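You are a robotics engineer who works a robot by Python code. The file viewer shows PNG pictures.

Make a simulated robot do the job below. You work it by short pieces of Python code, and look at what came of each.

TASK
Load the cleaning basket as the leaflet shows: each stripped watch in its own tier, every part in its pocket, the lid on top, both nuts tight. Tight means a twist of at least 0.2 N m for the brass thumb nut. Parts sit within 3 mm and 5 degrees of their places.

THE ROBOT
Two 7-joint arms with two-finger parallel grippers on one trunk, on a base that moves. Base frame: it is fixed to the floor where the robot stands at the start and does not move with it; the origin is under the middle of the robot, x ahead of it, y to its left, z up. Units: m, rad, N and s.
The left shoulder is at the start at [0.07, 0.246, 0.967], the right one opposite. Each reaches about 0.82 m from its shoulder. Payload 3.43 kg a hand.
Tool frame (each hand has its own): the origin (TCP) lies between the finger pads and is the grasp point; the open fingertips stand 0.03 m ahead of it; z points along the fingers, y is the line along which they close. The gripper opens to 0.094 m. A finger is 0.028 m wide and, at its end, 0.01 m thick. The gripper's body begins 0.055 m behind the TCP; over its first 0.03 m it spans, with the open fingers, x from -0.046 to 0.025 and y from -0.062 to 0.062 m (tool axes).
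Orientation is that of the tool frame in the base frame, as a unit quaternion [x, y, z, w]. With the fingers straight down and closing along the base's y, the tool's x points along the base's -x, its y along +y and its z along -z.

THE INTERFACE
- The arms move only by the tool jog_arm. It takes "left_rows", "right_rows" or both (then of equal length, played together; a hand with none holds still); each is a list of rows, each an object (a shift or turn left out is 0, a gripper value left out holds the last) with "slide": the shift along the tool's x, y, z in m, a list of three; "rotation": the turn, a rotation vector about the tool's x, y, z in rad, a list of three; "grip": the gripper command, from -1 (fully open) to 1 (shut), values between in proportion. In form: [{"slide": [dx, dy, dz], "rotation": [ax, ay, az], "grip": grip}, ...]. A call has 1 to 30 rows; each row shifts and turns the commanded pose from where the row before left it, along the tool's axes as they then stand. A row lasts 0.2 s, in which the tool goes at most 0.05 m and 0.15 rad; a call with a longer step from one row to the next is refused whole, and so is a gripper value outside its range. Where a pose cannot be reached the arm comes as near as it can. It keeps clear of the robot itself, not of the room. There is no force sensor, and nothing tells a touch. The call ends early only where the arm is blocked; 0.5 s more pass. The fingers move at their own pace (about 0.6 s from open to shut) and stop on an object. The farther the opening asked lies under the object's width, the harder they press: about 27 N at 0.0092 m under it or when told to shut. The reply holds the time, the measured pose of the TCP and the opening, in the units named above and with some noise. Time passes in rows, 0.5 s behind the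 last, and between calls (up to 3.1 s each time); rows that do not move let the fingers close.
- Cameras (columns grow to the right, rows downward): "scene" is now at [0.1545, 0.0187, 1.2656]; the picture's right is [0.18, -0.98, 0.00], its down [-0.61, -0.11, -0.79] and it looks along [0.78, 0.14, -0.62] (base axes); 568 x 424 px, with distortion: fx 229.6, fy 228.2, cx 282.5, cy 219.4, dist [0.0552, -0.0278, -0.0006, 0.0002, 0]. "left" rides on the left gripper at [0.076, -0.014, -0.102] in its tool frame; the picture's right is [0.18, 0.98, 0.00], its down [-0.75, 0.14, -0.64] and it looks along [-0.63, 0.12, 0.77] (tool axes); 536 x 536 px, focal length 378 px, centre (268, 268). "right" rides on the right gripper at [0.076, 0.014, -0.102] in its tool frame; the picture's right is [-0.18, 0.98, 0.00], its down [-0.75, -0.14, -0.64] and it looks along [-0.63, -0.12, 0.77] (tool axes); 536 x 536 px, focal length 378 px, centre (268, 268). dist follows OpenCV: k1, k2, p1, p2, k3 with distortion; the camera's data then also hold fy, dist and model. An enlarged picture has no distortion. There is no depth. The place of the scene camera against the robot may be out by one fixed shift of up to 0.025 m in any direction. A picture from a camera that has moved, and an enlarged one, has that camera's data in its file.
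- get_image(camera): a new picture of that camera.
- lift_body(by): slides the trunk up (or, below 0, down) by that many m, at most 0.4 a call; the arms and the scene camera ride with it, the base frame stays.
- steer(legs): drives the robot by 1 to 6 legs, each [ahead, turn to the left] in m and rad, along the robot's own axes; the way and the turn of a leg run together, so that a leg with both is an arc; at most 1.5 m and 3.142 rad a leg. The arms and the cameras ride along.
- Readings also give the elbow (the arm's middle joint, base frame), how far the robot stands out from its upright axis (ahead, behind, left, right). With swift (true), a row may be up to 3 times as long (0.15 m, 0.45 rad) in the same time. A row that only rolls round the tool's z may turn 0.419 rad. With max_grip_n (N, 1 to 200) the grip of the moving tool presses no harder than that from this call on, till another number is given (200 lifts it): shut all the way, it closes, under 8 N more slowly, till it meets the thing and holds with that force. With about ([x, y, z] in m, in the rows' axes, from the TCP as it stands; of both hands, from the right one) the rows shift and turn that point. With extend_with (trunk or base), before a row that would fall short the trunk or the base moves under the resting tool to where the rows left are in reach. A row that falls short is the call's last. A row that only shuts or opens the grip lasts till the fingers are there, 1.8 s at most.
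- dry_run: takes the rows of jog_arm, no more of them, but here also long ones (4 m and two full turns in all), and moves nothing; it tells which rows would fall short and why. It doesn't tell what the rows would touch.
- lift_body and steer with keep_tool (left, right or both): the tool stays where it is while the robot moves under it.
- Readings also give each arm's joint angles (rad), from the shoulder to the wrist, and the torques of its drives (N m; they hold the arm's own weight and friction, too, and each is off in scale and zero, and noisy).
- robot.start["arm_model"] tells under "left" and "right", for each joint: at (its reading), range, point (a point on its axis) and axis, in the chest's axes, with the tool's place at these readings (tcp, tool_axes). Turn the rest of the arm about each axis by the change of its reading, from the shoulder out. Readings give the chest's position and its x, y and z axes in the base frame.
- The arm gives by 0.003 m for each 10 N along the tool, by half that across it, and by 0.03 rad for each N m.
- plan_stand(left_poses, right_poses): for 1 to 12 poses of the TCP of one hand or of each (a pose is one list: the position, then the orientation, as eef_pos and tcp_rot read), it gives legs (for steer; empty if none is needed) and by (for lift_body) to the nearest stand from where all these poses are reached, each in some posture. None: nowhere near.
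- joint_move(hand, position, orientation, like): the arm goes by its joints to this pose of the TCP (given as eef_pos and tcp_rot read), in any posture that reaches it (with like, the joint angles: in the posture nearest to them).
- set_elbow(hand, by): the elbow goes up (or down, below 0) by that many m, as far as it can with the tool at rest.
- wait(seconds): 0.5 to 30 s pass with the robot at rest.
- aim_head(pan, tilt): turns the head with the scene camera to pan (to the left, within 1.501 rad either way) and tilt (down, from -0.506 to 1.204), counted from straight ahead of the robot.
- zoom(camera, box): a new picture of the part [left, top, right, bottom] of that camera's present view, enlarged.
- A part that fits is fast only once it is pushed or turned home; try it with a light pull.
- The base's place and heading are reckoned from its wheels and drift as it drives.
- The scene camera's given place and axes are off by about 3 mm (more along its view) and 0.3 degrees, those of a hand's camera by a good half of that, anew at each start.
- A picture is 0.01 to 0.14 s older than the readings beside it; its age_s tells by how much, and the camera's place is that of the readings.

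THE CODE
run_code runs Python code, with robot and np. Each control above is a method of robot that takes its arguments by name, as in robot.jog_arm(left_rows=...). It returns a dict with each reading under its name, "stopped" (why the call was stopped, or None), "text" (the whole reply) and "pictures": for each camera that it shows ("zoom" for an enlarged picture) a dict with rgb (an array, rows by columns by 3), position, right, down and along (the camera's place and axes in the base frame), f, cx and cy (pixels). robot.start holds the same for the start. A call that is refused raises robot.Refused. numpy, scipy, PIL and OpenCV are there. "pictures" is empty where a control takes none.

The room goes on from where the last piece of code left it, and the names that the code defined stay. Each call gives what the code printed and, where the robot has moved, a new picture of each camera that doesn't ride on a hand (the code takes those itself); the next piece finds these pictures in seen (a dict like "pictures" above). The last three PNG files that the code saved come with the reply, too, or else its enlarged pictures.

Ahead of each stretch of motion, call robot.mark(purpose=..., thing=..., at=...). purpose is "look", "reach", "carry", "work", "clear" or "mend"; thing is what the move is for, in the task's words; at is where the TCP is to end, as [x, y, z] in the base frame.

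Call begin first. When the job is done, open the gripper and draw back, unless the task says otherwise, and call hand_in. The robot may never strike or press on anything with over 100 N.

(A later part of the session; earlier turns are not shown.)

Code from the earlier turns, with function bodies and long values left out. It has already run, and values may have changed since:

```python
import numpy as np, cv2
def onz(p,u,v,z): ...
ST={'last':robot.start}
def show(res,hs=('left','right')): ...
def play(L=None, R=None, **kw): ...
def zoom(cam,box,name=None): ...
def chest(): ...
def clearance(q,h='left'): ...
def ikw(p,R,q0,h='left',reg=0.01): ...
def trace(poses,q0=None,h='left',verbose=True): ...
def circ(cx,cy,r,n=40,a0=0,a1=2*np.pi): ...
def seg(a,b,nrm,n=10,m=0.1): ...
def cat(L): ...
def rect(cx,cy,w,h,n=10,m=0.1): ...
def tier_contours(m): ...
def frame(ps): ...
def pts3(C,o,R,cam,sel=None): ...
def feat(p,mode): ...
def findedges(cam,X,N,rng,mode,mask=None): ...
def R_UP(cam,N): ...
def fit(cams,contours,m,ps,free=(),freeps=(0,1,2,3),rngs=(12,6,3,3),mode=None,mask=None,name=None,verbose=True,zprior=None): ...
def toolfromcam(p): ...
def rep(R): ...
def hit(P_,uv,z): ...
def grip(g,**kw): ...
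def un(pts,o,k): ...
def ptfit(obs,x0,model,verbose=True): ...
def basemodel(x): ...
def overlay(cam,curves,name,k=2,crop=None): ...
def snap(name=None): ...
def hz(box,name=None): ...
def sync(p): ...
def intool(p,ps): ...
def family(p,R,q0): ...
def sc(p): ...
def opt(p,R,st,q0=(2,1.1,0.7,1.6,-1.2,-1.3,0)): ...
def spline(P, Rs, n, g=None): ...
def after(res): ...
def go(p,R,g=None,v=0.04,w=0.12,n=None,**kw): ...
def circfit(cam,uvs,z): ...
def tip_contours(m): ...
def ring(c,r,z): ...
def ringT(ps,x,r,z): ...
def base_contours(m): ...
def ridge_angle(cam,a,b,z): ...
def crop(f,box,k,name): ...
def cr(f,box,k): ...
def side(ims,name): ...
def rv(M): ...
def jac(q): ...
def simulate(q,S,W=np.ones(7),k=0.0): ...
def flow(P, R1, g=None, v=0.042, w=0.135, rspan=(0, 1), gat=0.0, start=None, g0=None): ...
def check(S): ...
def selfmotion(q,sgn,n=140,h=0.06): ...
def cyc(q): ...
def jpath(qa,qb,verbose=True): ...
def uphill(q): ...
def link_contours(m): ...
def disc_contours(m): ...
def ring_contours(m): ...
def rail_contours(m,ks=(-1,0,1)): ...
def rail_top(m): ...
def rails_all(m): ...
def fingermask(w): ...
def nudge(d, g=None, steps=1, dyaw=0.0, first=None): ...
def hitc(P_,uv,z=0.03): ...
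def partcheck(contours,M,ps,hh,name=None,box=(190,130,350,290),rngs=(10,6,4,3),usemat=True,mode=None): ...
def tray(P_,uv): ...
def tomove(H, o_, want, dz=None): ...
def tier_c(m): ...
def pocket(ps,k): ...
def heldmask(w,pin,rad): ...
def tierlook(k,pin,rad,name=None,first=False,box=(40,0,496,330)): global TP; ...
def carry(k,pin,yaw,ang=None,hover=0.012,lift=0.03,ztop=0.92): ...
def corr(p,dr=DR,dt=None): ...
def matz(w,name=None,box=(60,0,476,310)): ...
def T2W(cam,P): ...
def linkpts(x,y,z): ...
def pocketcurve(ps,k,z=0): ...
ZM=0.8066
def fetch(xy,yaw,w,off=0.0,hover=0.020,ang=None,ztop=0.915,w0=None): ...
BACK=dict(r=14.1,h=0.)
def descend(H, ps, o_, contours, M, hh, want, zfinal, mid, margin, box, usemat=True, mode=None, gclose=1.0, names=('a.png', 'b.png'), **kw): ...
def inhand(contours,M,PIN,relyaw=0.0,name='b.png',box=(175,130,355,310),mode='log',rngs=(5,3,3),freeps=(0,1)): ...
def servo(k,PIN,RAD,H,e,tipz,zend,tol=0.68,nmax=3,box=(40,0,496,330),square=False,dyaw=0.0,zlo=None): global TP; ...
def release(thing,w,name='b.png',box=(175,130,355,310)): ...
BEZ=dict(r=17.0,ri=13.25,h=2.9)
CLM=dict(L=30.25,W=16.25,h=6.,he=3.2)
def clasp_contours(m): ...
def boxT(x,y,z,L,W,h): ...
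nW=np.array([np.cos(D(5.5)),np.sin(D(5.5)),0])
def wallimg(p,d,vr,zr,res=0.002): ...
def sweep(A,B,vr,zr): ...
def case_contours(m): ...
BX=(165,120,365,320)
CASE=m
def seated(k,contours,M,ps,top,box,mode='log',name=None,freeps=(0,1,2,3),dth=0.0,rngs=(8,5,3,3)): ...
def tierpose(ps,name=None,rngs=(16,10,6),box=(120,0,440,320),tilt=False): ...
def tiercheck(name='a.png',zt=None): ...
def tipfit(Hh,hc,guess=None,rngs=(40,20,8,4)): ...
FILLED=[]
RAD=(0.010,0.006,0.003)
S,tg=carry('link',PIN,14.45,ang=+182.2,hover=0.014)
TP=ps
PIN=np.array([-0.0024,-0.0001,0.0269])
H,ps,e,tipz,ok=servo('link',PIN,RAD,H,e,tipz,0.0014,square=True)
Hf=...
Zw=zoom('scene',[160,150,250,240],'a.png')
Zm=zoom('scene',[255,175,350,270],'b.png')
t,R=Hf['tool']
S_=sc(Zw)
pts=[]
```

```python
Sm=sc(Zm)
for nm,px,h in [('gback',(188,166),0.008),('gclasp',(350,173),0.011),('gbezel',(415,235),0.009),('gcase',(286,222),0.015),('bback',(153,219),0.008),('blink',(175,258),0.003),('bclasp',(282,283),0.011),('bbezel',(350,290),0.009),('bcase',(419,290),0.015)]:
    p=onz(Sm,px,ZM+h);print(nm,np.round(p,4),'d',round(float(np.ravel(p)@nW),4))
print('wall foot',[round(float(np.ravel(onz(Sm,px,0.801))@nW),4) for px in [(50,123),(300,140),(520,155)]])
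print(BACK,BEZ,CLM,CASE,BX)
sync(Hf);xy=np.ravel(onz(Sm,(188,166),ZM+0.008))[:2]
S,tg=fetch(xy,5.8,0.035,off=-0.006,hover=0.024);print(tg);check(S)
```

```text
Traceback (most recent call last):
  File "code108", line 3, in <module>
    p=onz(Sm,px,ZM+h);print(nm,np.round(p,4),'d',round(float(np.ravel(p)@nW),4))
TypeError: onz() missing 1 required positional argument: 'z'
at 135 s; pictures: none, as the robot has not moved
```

```python
for nm,px,h in [('gback',(188,166),0.008),('gclasp',(350,173),0.011),('gbezel',(415,235),0.009),('gcase',(286,222),0.015),('bback',(153,219),0.008),('blink',(175,258),0.003),('bclasp',(282,283),0.011),('bbezel',(350,290),0.009),('bcase',(419,290),0.015)]:
    p=onz(Sm,*px,ZM+h);print(nm,np.round(p,4),'d',round(float(np.ravel(p)@nW),4))
print('wall foot',[round(float(np.ravel(onz(Sm,*px,0.801))@nW),4) for px in [(50,123),(300,140),(520,155)]])
print(BACK,BEZ,CLM,CASE,BX)
sync(Hf);xy=np.ravel(onz(Sm,188,166,ZM+0.008))[:2]
S,tg=fetch(xy,5.8,0.035,off=-0.006,hover=0.024);print(tg);check(S)
```

```text
gback [1.0165 0.1618 0.8146] d 1.0273
gclasp [1.0335 0.0148 0.8176] d 1.0301
gbezel [ 0.9757 -0.0475  0.8156] d 0.9666
gcase [0.9641 0.0645 0.8216] d 0.9658
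bback [0.9507 0.1804 0.8146] d 0.9636
blink [0.9167 0.1537 0.8096] d 0.9272
bclasp [0.9031 0.0594 0.8176] d 0.9046
bbezel [0.9081 0.0027 0.8156] d 0.9042
bcase [ 0.9148 -0.0531  0.8216] d 0.9055
wall foot [1.0806, 1.081, 1.0812]
{'r': 14.1, 'h': 0.0} {'r': 17.0, 'ri': 13.25, 'h': 2.9} {'L': 30.25, 'W': 16.25, 'h': 6.0, 'he': 3.2} {'r': 18.03, 'ri': np.float64(14.313385728595394), 'h': np.float64(8.088822564354304), 'lx': 22.5, 'ly': 10.5, 'lw': 3.0, 'lt': np.float64(1.502596066830012), 'lb': np.float64(6.501062305416079)} (165, 120, 365, 320)
[1.0105 0.1612 0.8606]
sim q [ 1.468  1.13   1.057  1.155 -1.022 -1.175  1.052] min clear 0.103 elbow [0.763 0.306 1.225] rows 10
every row is in reach
at 135 s; pictures: scene
```

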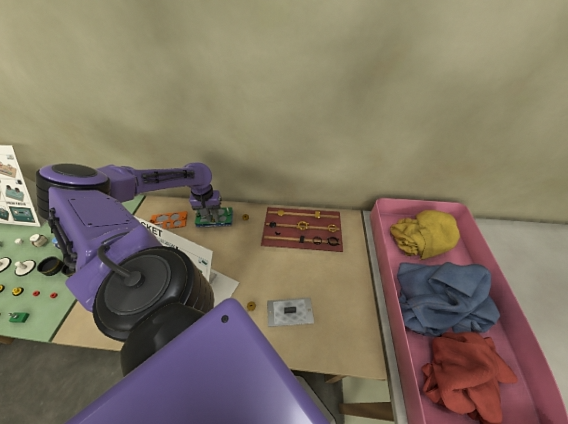

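```python
robot.mark(purpose='reach',thing='gold case back',at=[float(tg[0]),float(tg[1]),0.8425])
r=play(S);show(r,('left',))
H,ps,o_=partcheck(disc_contours,BACK,np.r_[xy,ZM+0.008,0],0.008,'a.png',rngs=(16,10,6,3))
Hw=snap('b.png')
```

```text
t 137.7 stopped None
left [1.0099, 0.1624, 0.863] ypr [ 5.96  0.01 -0.11] w 0.0351 q [1.461, 1.141, 1.077, 1.164, -1.03, -1.185, 1.059]
fit pos [0.9648 0.069  0.8128] ang [5.64] n 151 med 0.23 inl 0.87 {}
fit pos [1.0172 0.1595 0.8148] ang [-0.2] n 46 med 0.75 inl 0.57 {}
in tool mm [-7.74 -1.17 48.85] rel yaw -6.07 tool [1.0094 0.1599 0.8636] [ 5.87  0.05 -0.09]
at 138 s; pictures: scene, a.png, b.png
```

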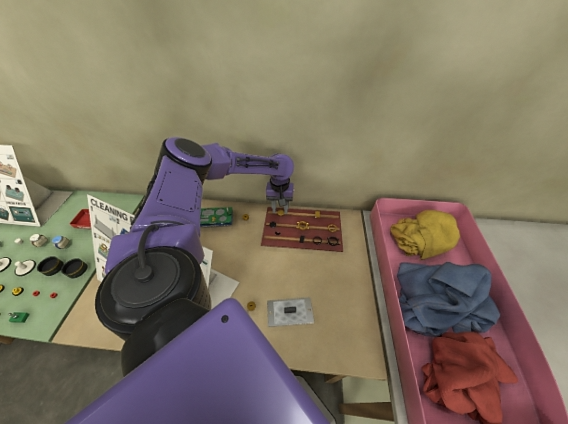

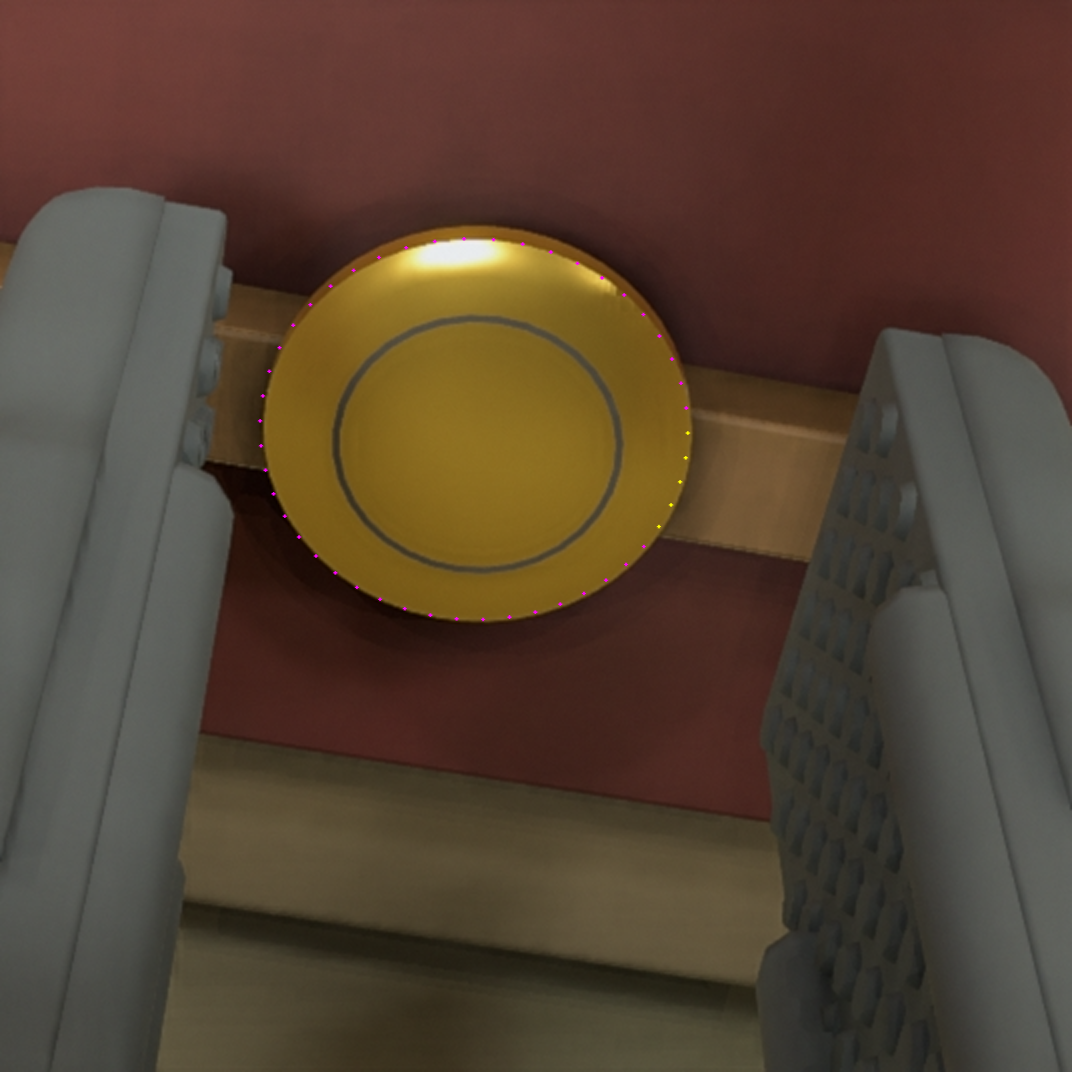

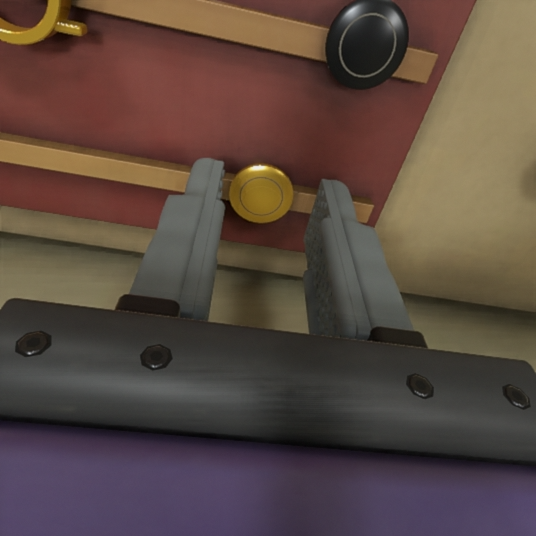

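```python
H,ps,o_,ok=descend(H,ps,o_,disc_contours,BACK,0.008,(-0.0065,0),0.0281,0.033,0.002,(190,130,350,290));print(ok,ST['last']['left_width'])
```

```text
t 138.8 stopped None
left [1.0121, 0.1612, 0.8461] ypr [ 5.96  0.01 -0.11] w 0.0351 q [1.419, 1.1, 1.07, 1.108, -1.007, -1.145, 1.023]
 torq [10.95, 1.82, 7.53, -3.06, 0.1, -0.13, -0.02]
fit pos [0.9636 0.069  0.8126] ang [5.69] n 124 med 0.26 inl 0.85 {}
fit pos [1.0158 0.1608 0.8146] ang [-0.13] n 46 med 1.27 inl 0.41 {}
in tool mm [-6.28  0.   32.35] rel yaw -6.07 tool [1.0096 0.1602 0.847 ] [ 5.94 -0.   -0.05]
t 139.5 stopped None
left [1.0112, 0.1602, 0.8431] ypr [5.96 0.   0.  ] w 0.0352 q [1.412, 1.093, 1.066, 1.1, -1.007, -1.134, 1.018]
 torq [9.73, 1.38, 6.22, -2.53, 0.15, 0.1, 0.0]
fit pos [0.9643 0.069  0.8125] ang [5.81] n 125 med 0.28 inl 0.82 {}
fit pos [1.0163 0.1606 0.8145] ang [-0.16] n 43 med 0.81 inl 0.53 {}
in tool mm [-6.87  0.39 29.07] rel yaw -6.14 tool [1.0095 0.1595 0.8435] [ 5.98 -0.01  0.04]
t 140.1 stopped None
left [1.0112, 0.1601, 0.8431] ypr [5.96 0.   0.  ] w 0.0263 q [1.414, 1.093, 1.065, 1.103, -1.009, -1.133, 1.019]
fit pos [0.9643 0.069  0.8125] ang [5.78] n 126 med 0.28 inl 0.86 {}
fit pos [1.0167 0.1605 0.8145] ang [-0.16] n 26 med 0.36 inl 0.77 {}
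in tool mm [-7.21  0.42 28.99] rel yaw -6.15 tool [1.0096 0.1593 0.8434] [ 5.99 -0.09  0.06]
True 0.0263
at 140 s; pictures: scene, a.png, b.png
```

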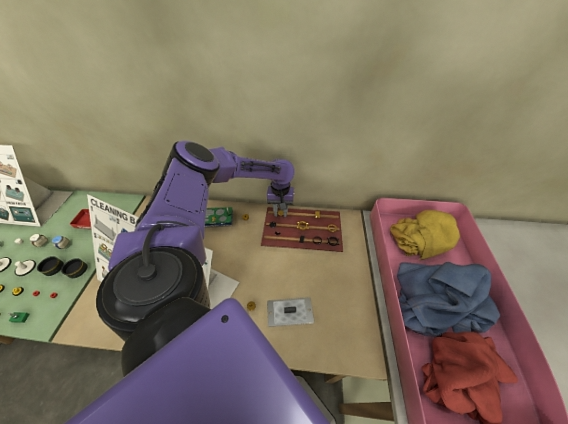

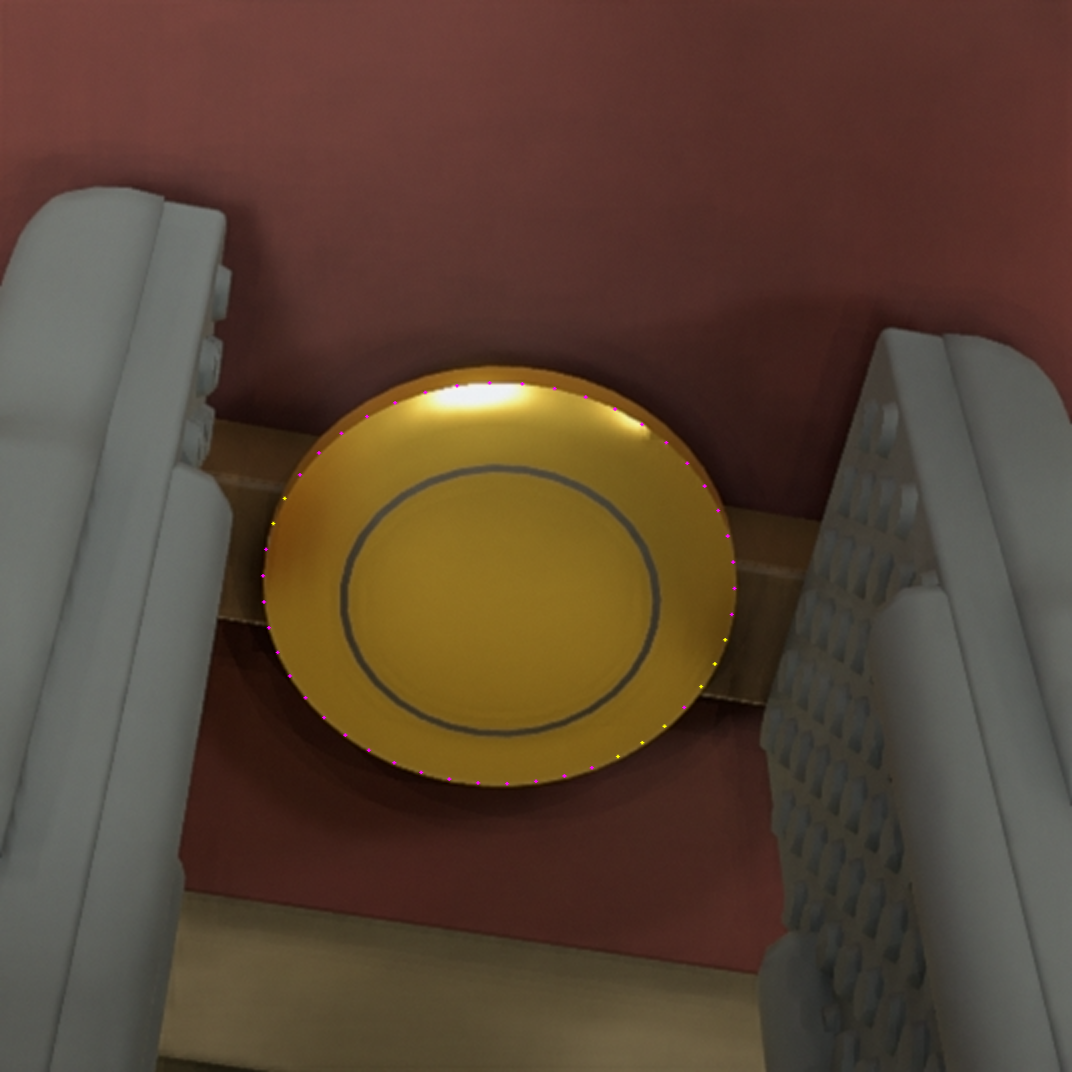

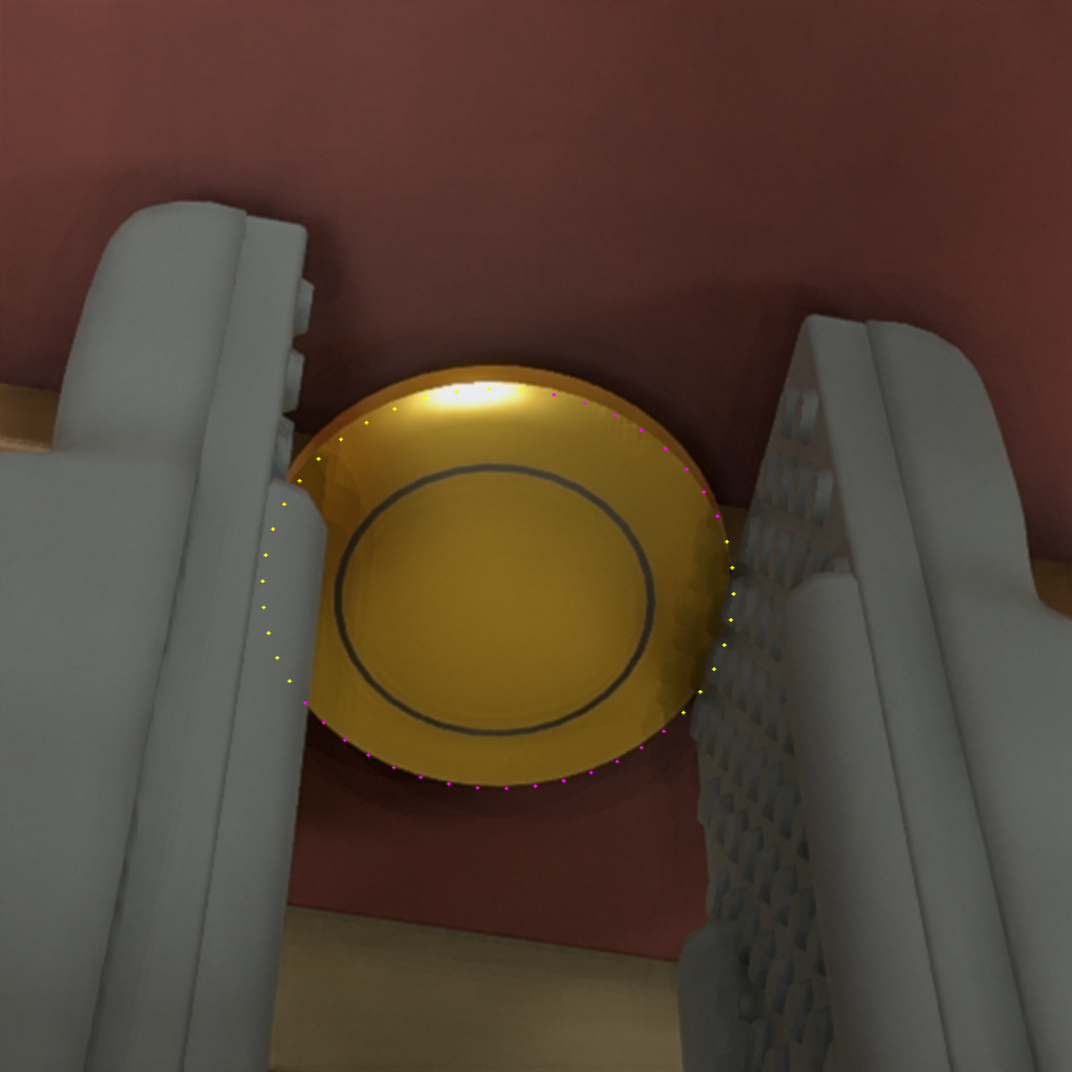

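```python
BODY=np.array([[x,y,-0.06] for x in(-0.046,0.025) for y in(-0.062,0.062)]+[[0.1,-0.035,-0.1],[0.1,0.01,-0.1]])
def wallclear(S): return round(min(1.081-((p+R.apply(BODY))@nW).max() for p,R,g in S),4)
PIN=np.array([-0.0069,0.0001,0.0288]);RAD=(0.0145,0.0145,0.003)
sync(H);S,tg=carry('back',PIN,-62,hover=0.013);print(tg,wallclear(S));ok=check(S)
if ok and wallclear(S)>0.006:
    robot.mark(purpose='carry',thing='gold case back',at=[float(x) for x in tg])
    r=play(S);show(r,('left',))
    H,ps,e,tipz=tierlook('back',PIN,RAD,'a.png');TP=ps
    o_,_=inhand(disc_contours,BACK,PIN,mode=None)
```

```text
[0.9303 0.3797 0.873 ] 0.0136
sim q [ 1.607  1.753  0.976  1.434 -1.165 -1.194 -0.434] min clear 0.111 elbow [0.65  0.442 1.237] rows 14
every row is in reach
t 143.5 stopped None
left [0.9311, 0.3807, 0.8714] ypr [-62.16   0.45  -0.14] w 0.0263 q [1.655, 1.747, 0.929, 1.419, -1.166, -1.199, -0.438]
fit pos [0.9413 0.4139 0.8309] ang [14.43] n 153 med 0.49 inl 0.91 {}
pocket-part xy mm [-1.69 -0.14] tips over tier 10.24 tier-tool yaw 76.59 tilt [ 0.22 -0.12]
fit pos [0.9331 0.3742 0.8423] ang [-62.16] n 32 med 0.53 inl 0.72 {}
in hand [-6.98  0.15 28.8 ] rel yaw -0.00
at 144 s; pictures: scene, a.png, b.png
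```

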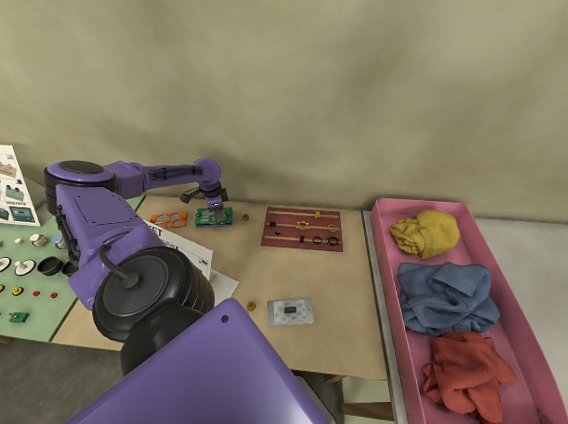

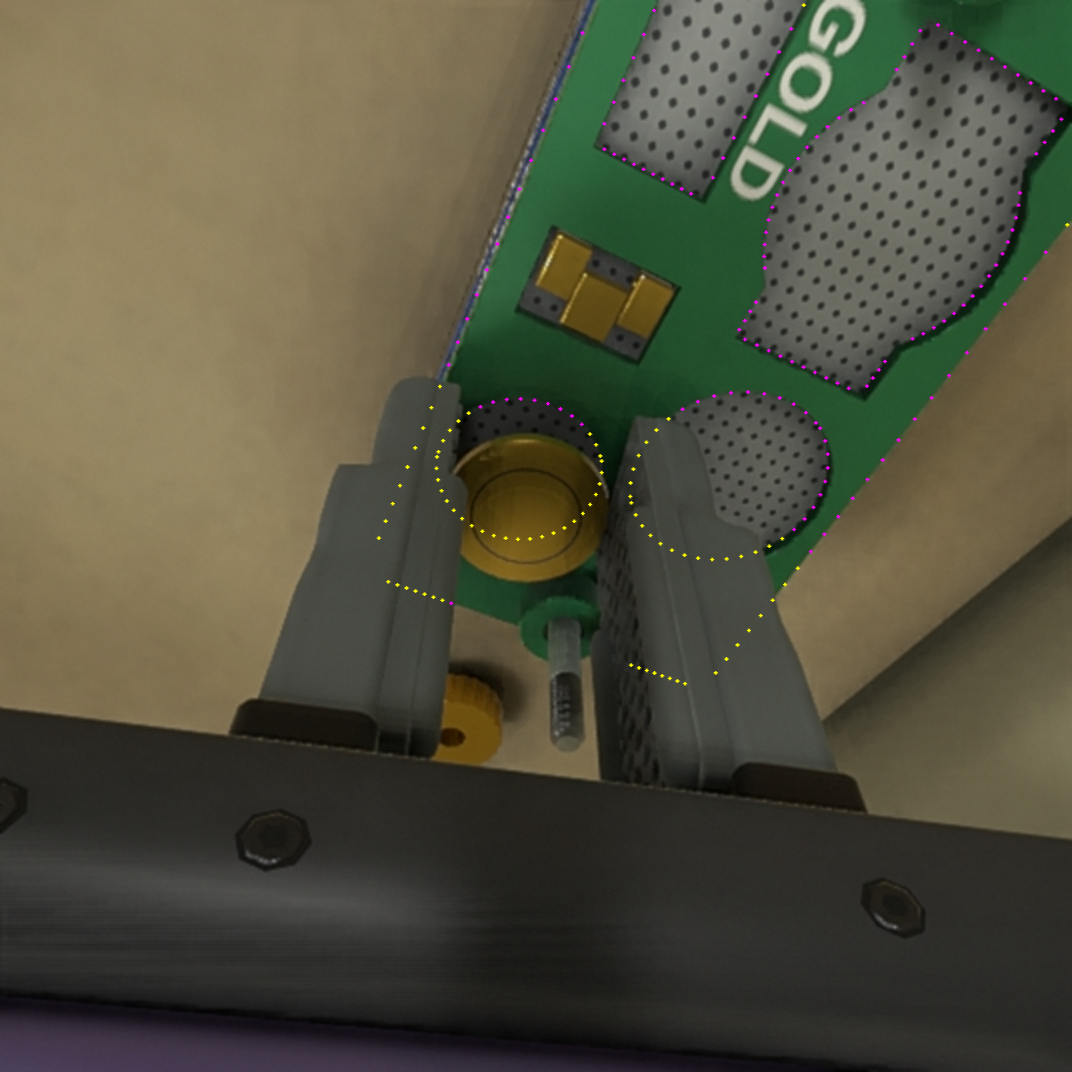

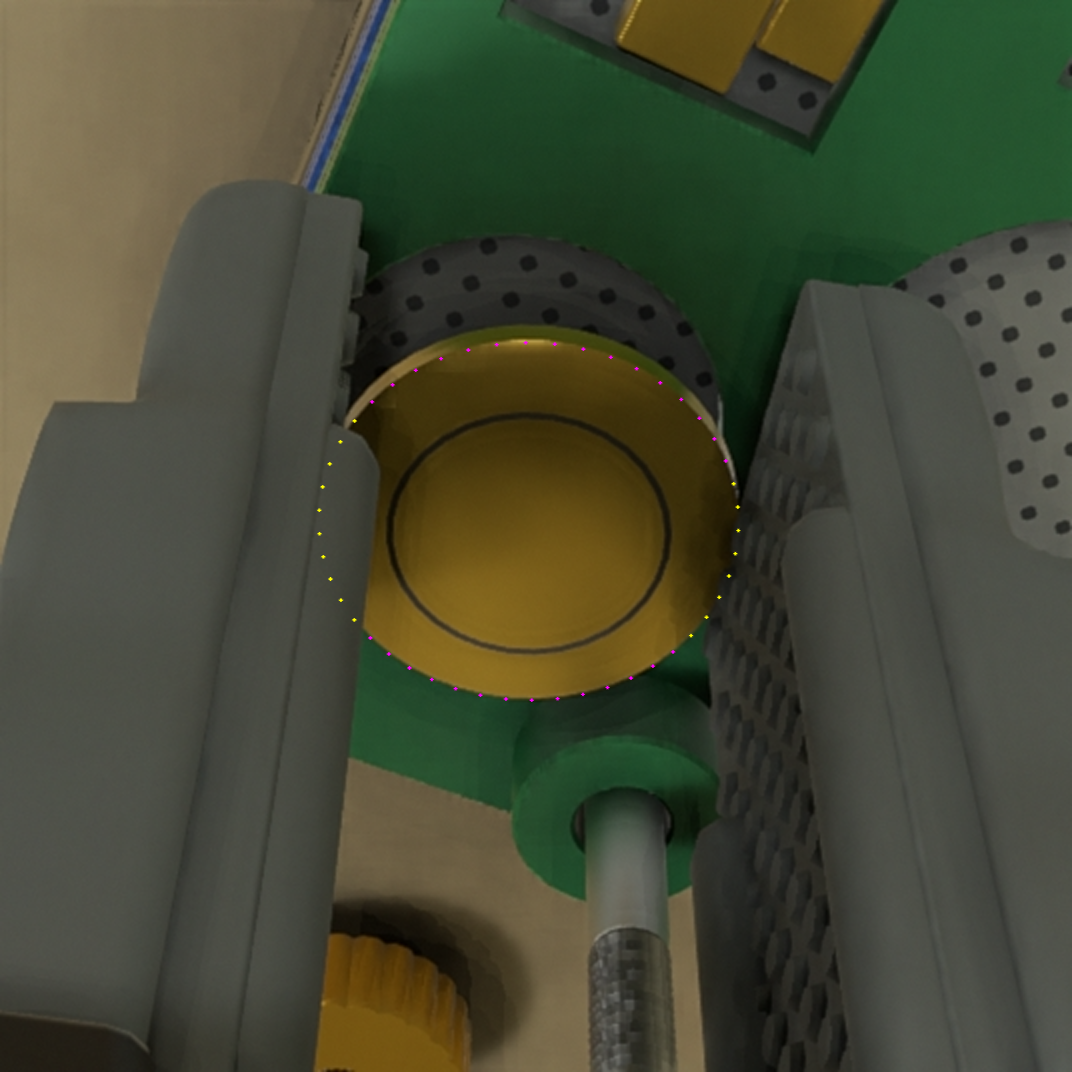

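```python
PIN=o_.copy()
H,ps,e,tipz,ok=servo('back',PIN,RAD,H,e,tipz,0.0014);print(ok)
if ok: Hf=release('gold case back',0.033)
else: Hf=hz((175,130,355,310),'b.png')
```

```text
t 144.5 stopped None
left [0.9304, 0.3807, 0.8631] ypr [-62.01   0.29  -0.18] w 0.0263 q [1.648, 1.728, 0.901, 1.405, -1.159, -1.161, -0.454]
 torq [3.48, -1.53, 8.06, -1.89, 0.1, 0.03, -0.04]
fit pos [0.9408 0.4136 0.8311] ang [14.5] n 134 med 0.44 inl 0.90 {}
pocket-part xy mm [-1.33  0.32] tips over tier 1.10 tier-tool yaw 76.59 tilt [ 0.22 -0.13]
t 145.4 stopped None
left [0.9293, 0.3818, 0.8627] ypr [-62.01   0.29  -0.18] w 0.0263 q [1.648, 1.735, 0.904, 1.412, -1.164, -1.162, -0.452]
 torq [4.23, -0.98, 8.82, -1.02, -0.05, -0.1, 0.03]
fit pos [0.9426 0.4124 0.8314] ang [14.44] n 135 med 0.44 inl 0.90 {}
pocket-part xy mm [-0.   -0.43] tips over tier 1.21 tier-tool yaw 76.53 tilt [ 0.24 -0.18]
in tool [-0.39 -0.2   2.38]
True
t 146.1 stopped None
left [0.9295, 0.382, 0.8624] ypr [-62.1    0.02  -0.41] w 0.0334 q [1.649, 1.735, 0.901, 1.407, -1.155, -1.159, -0.461]
at 146 s; pictures: scene, b.png
```

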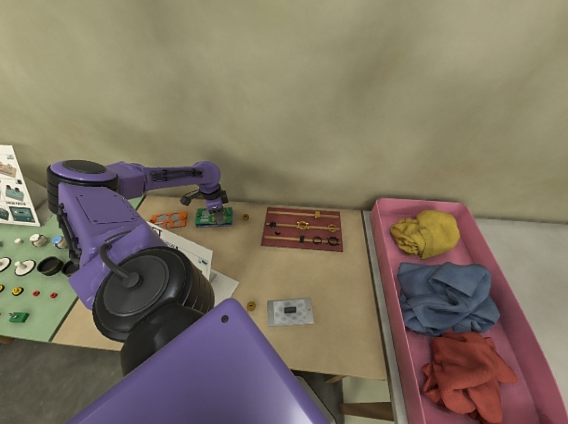

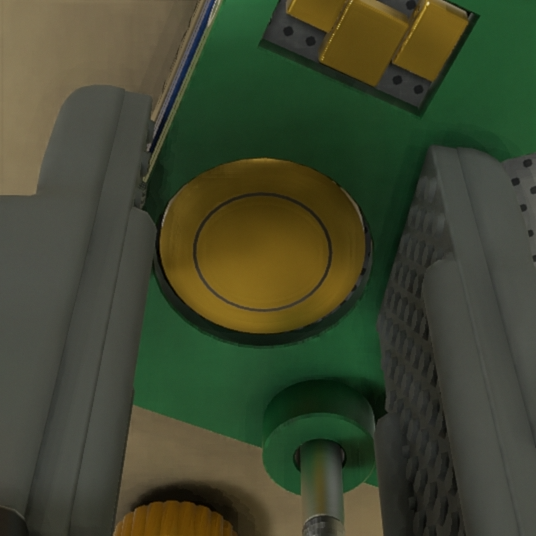

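```python
FILLED.append('back')
import linecache
keys=sorted([k for k in linecache.cache if str(k).startswith('code')],key=lambda s:int(s[4:]))
print(len(keys),keys[-3:])
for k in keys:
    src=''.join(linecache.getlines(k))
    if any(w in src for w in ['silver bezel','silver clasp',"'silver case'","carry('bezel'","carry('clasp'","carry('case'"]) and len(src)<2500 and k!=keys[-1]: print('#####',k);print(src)
```

```text
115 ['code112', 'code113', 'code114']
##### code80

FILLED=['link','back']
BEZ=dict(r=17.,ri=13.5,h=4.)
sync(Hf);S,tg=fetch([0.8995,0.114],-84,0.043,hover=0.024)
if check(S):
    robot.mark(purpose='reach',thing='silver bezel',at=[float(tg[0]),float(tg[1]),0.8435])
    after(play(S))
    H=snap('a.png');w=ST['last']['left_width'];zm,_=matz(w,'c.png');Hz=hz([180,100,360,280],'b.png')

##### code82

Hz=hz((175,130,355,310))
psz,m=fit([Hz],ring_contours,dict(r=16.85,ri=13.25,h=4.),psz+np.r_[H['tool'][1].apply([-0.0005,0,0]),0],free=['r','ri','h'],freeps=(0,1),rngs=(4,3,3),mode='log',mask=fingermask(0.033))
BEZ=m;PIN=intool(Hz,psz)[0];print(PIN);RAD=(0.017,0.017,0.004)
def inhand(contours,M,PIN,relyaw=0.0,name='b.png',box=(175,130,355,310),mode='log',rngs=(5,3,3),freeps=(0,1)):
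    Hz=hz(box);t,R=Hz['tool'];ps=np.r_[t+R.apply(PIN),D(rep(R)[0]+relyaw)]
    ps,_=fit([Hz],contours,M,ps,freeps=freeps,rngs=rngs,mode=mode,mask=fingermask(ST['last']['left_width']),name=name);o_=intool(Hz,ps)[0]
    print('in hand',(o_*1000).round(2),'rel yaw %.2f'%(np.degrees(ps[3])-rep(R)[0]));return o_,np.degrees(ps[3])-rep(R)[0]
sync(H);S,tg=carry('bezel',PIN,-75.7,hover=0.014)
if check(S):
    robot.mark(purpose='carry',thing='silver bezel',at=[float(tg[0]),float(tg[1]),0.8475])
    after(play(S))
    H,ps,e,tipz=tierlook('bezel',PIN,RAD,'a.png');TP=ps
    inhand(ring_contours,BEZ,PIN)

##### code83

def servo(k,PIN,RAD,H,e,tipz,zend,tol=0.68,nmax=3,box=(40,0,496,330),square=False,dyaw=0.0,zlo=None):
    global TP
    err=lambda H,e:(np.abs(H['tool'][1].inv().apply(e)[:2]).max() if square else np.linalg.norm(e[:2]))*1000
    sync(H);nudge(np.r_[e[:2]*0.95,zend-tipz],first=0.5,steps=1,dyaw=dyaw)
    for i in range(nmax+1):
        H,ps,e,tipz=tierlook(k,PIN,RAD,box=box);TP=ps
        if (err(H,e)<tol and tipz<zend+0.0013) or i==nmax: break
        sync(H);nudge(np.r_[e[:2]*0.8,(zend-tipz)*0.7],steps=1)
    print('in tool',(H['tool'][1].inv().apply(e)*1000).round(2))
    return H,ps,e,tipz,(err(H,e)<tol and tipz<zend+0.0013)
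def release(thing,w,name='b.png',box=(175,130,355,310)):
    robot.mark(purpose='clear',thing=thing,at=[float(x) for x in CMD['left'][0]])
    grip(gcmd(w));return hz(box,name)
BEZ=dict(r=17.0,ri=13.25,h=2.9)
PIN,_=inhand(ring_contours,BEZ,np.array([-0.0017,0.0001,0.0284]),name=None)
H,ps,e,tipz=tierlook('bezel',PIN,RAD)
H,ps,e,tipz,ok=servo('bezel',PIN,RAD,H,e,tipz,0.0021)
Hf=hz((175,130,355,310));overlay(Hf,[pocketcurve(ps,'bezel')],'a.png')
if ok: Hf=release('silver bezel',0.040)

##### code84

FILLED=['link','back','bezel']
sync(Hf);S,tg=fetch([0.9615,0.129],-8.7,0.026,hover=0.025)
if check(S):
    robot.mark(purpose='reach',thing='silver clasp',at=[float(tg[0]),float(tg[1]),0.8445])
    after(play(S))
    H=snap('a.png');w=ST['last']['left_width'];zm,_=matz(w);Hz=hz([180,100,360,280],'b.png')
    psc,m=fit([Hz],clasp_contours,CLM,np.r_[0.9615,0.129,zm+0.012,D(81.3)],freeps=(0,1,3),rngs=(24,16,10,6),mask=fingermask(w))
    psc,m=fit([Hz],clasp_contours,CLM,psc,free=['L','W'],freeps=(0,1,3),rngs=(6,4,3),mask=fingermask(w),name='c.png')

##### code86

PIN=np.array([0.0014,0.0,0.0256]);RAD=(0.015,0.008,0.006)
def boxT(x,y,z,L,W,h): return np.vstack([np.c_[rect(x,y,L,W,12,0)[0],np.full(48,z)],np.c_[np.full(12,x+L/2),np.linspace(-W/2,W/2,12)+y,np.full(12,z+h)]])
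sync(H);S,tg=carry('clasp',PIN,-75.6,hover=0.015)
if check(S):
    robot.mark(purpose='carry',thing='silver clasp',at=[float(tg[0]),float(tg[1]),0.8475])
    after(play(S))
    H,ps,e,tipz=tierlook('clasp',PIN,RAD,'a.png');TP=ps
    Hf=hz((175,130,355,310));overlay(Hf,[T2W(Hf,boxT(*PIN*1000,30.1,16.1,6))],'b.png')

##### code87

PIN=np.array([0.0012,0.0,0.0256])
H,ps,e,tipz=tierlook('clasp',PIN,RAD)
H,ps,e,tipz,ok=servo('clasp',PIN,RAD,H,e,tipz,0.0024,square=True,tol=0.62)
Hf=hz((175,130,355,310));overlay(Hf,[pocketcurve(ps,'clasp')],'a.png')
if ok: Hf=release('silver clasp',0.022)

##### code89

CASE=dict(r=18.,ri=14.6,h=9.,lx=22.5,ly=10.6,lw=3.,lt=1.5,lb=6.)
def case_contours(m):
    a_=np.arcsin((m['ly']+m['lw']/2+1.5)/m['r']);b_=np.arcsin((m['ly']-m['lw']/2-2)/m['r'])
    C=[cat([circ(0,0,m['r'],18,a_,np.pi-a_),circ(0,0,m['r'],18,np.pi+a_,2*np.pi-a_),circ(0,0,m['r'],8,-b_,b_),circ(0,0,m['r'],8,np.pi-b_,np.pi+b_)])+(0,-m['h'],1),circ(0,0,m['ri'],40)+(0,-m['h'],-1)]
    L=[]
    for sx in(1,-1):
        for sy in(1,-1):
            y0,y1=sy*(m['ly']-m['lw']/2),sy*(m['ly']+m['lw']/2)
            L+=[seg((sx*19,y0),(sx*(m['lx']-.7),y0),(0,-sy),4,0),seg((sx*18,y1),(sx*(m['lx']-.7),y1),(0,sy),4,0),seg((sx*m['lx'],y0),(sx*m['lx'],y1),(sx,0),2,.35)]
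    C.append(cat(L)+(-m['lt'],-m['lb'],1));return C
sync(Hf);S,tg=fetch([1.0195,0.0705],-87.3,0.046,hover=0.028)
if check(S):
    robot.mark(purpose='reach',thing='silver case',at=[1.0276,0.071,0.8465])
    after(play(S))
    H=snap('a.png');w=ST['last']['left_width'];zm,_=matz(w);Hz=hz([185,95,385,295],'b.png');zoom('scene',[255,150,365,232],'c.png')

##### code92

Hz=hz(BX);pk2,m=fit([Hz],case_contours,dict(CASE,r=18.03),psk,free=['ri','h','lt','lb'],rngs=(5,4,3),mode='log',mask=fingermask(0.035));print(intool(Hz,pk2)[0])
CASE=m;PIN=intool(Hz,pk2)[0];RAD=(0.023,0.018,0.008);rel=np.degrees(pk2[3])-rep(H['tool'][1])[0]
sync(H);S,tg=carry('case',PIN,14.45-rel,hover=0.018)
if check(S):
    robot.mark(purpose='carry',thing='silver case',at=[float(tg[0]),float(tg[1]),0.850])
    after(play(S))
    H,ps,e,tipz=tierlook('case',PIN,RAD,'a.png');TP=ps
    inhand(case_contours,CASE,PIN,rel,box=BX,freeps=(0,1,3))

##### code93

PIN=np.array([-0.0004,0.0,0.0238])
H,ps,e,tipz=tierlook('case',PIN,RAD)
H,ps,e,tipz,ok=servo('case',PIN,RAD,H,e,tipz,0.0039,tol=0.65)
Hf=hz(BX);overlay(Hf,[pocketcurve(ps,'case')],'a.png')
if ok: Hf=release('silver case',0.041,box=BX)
at 146 s; pictures: none, as the robot has not moved
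```

```python
xy=np.array([0.977,-0.049])
sync(Hf);S,tg=fetch(xy,-84,0.043,off=-0.001,hover=0.022);print(tg,wallclear(S))
if check(S) and wallclear(S)>0.01:
    robot.mark(purpose='reach',thing='gold bezel',at=[float(tg[0]),float(tg[1]),0.8435])
    r=play(S);show(r,('left',))
    H,ps,o_=partcheck(ring_contours,BEZ,np.r_[xy,ZM+0.009,0],0.009,'a.png',box=(180,100,360,280),rngs=(16,10,6,3),mode='log')
    Hw=snap('b.png')
```

```text
[ 0.9769 -0.048   0.8586] 0.0451
sim q [ 1.42   0.67   1.133  0.985 -1.016 -1.252 -0.171] min clear 0.109 elbow [0.781 0.175 1.205] rows 14
every row is in reach
t 149.5 stopped None
left [0.9786, -0.0468, 0.8572] ypr [-84.16   0.08   0.09] w 0.0432 q [1.401, 0.674, 1.168, 0.979, -1.037, -1.267, -0.169]
fit pos [0.9623 0.069  0.812 ] ang [5.85] n 198 med 0.42 inl 0.88 {}
fit pos [ 0.9744 -0.048   0.815 ] ang [7.23] n 91 med 0.79 inl 0.62 {}
in tool mm [ 0.12 -1.45 41.52] rel yaw 91.37 tool [ 0.9757 -0.0479  0.8565] [-84.14  -0.09   0.09]
at 149 s; pictures: scene, a.png, b.png
```

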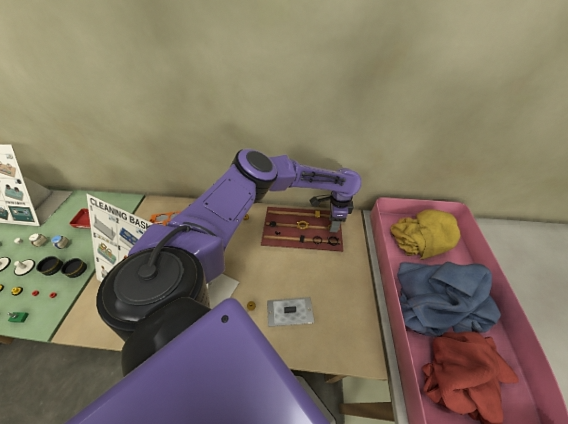

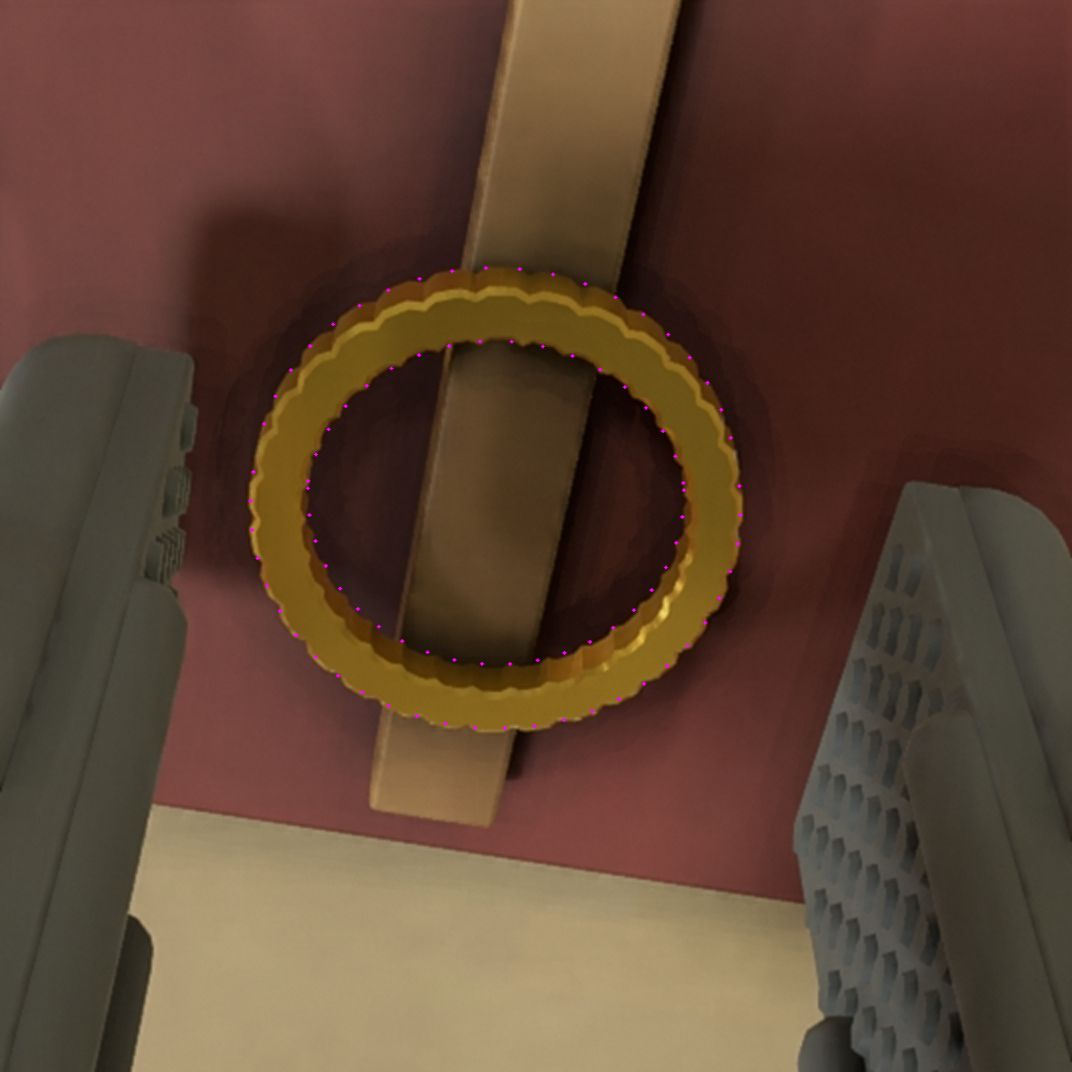

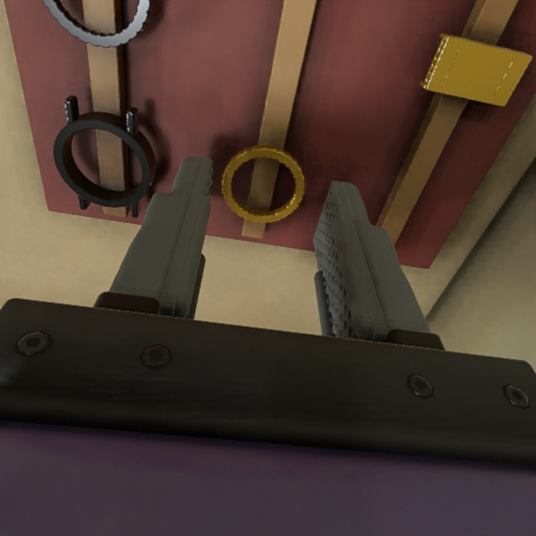

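```python
H,ps,o_,ok=descend(H,ps,o_,ring_contours,BEZ,0.009,(-0.001,0),0.0275,None,0.002,(175,130,355,310),mode='log');print(ok,ST['last']['left_width'])
```

```text
t 150.5 stopped None
left [0.9765, -0.0475, 0.8431] ypr [-84.16   0.08   0.09] w 0.0432 q [1.375, 0.654, 1.162, 0.948, -1.038, -1.237, -0.19]
 torq [14.57, 1.0, 6.75, -2.79, -0.05, 0.06, -0.01]
fit pos [0.9629 0.069  0.8119] ang [5.98] n 187 med 0.37 inl 0.86 {}
fit pos [ 0.9751 -0.0478  0.8149] ang [7.34] n 91 med 0.90 inl 0.53 {}
in tool mm [-0.62 -0.48 27.73] rel yaw 91.40 tool [ 0.9755 -0.0471  0.8426] [-84.06  -0.06   0.21]
t 151.0 stopped None
left [0.9765, -0.0474, 0.8428] ypr [-84.16   0.08   0.09] w 0.0329 q [1.375, 0.654, 1.162, 0.946, -1.038, -1.237, -0.192]
fit pos [0.963  0.069  0.8119] ang [5.96] n 200 med 0.43 inl 0.83 {}
fit pos [ 0.9759 -0.0481  0.8149] ang [7.37] n 77 med 1.17 inl 0.43 {}
in tool mm [-0.99  0.19 27.42] rel yaw 91.44 tool [ 0.9756 -0.0471  0.8423] [-84.07  -0.06   0.22]
True 0.0329
at 151 s; pictures: scene, a.png, b.png
```

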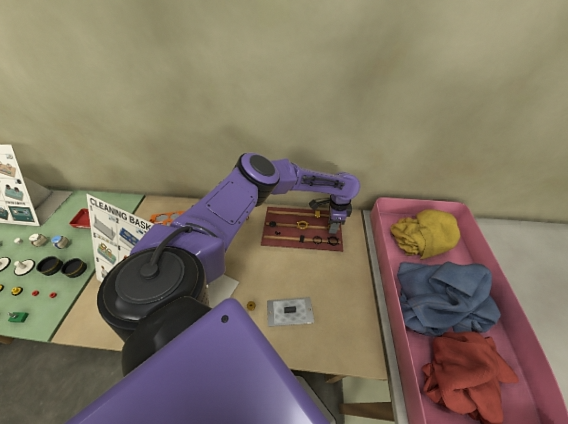

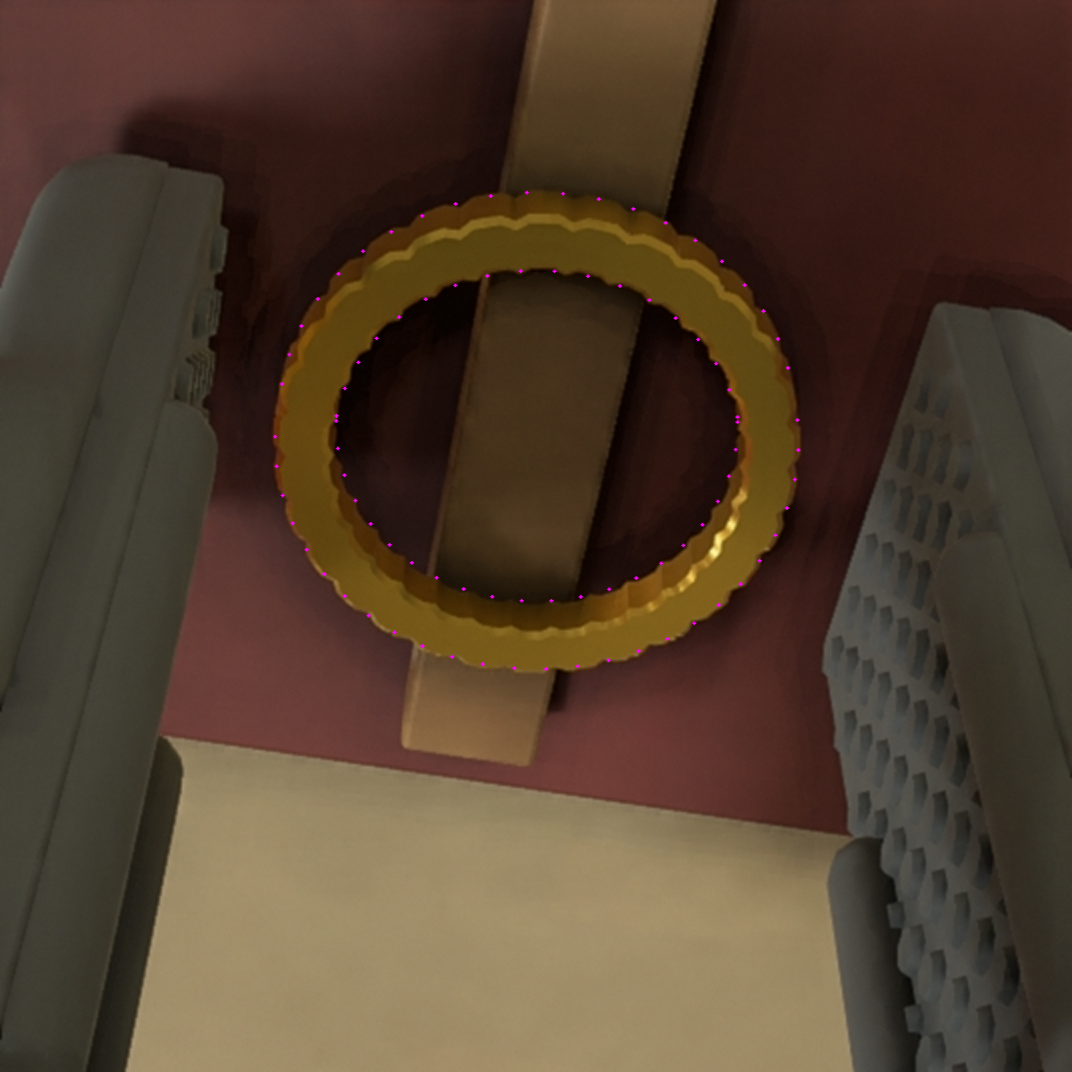

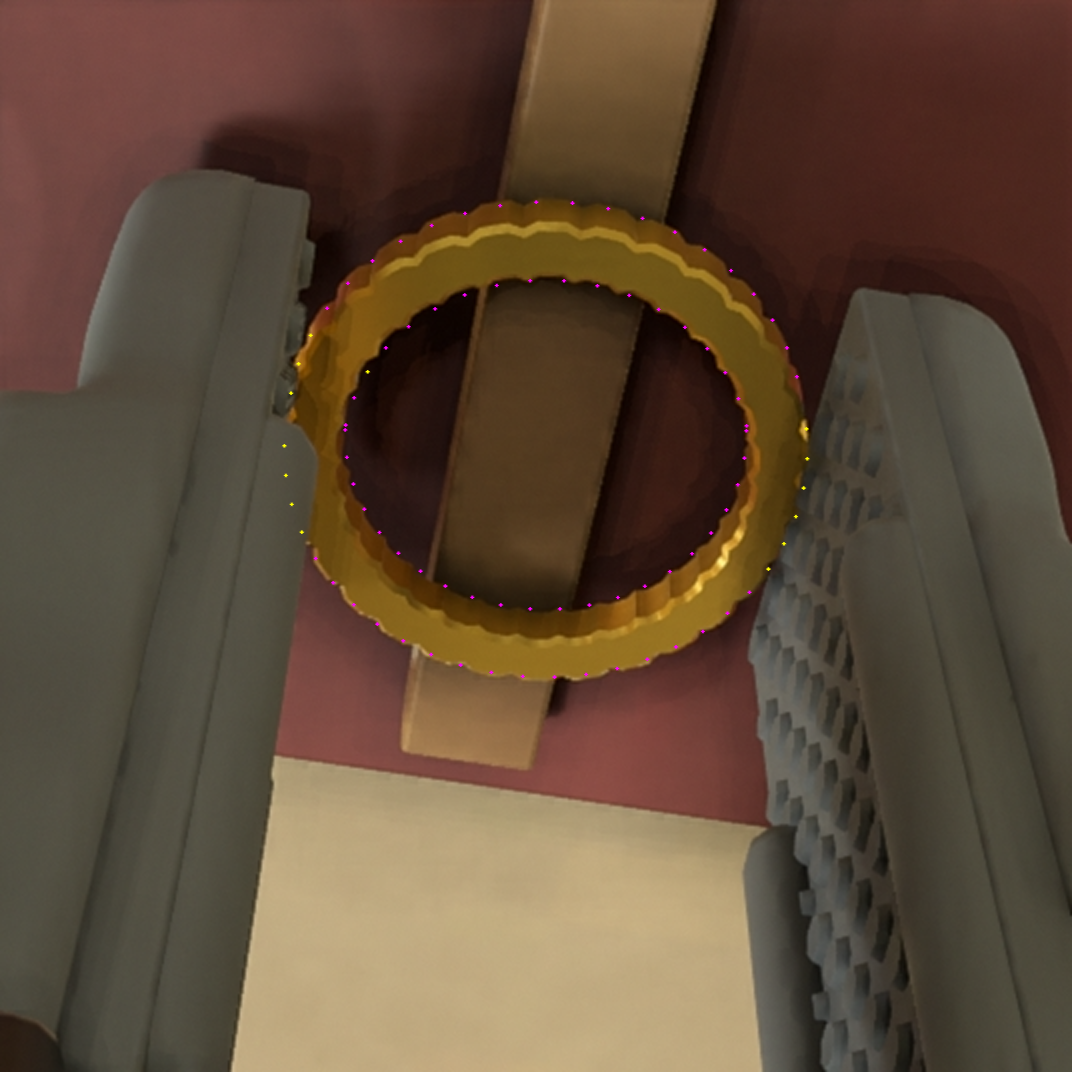

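```python
PIN=o_.copy();RAD=(0.017,0.017,0.004)
sync(H);S,tg=carry('bezel',PIN,-75.7,hover=0.014);print(tg,wallclear(S))
if check(S) and wallclear(S)>0.006:
    robot.mark(purpose='carry',thing='gold bezel',at=[float(tg[0]),float(tg[1]),0.862])
    r=play(S);show(r,('left',))
    PIN,_=inhand(ring_contours,BEZ,PIN,freeps=(0,1,2))
    H,ps,e,tipz=tierlook('bezel',PIN,RAD,'a.png');TP=ps
```

```text
[0.9631 0.396  0.8754] 0.016
sim q [ 1.591  1.641  0.956  1.238 -1.029 -1.188 -0.8  ] min clear 0.128 elbow [0.676 0.423 1.237] rows 15
every row is in reach
t 154.8 stopped None
left [0.9623, 0.3964, 0.8775] ypr [-75.87   0.2   -0.3 ] w 0.0329 q [1.66, 1.644, 0.901, 1.236, -1.033, -1.21, -0.794]
fit pos [0.9621 0.3954 0.8508] ang [-75.81] n 78 med 0.58 inl 0.76 {}
in hand [-0.36 -0.05 26.28] rel yaw 0.00
fit pos [0.9414 0.4139 0.8304] ang [14.47] n 131 med 0.23 inl 0.98 {}
pocket-part xy mm [0.33 1.24] tips over tier 16.64 tier-tool yaw 90.28 tilt [ 0.07 -0.26]
at 155 s; pictures: scene, b.png, a.png
```

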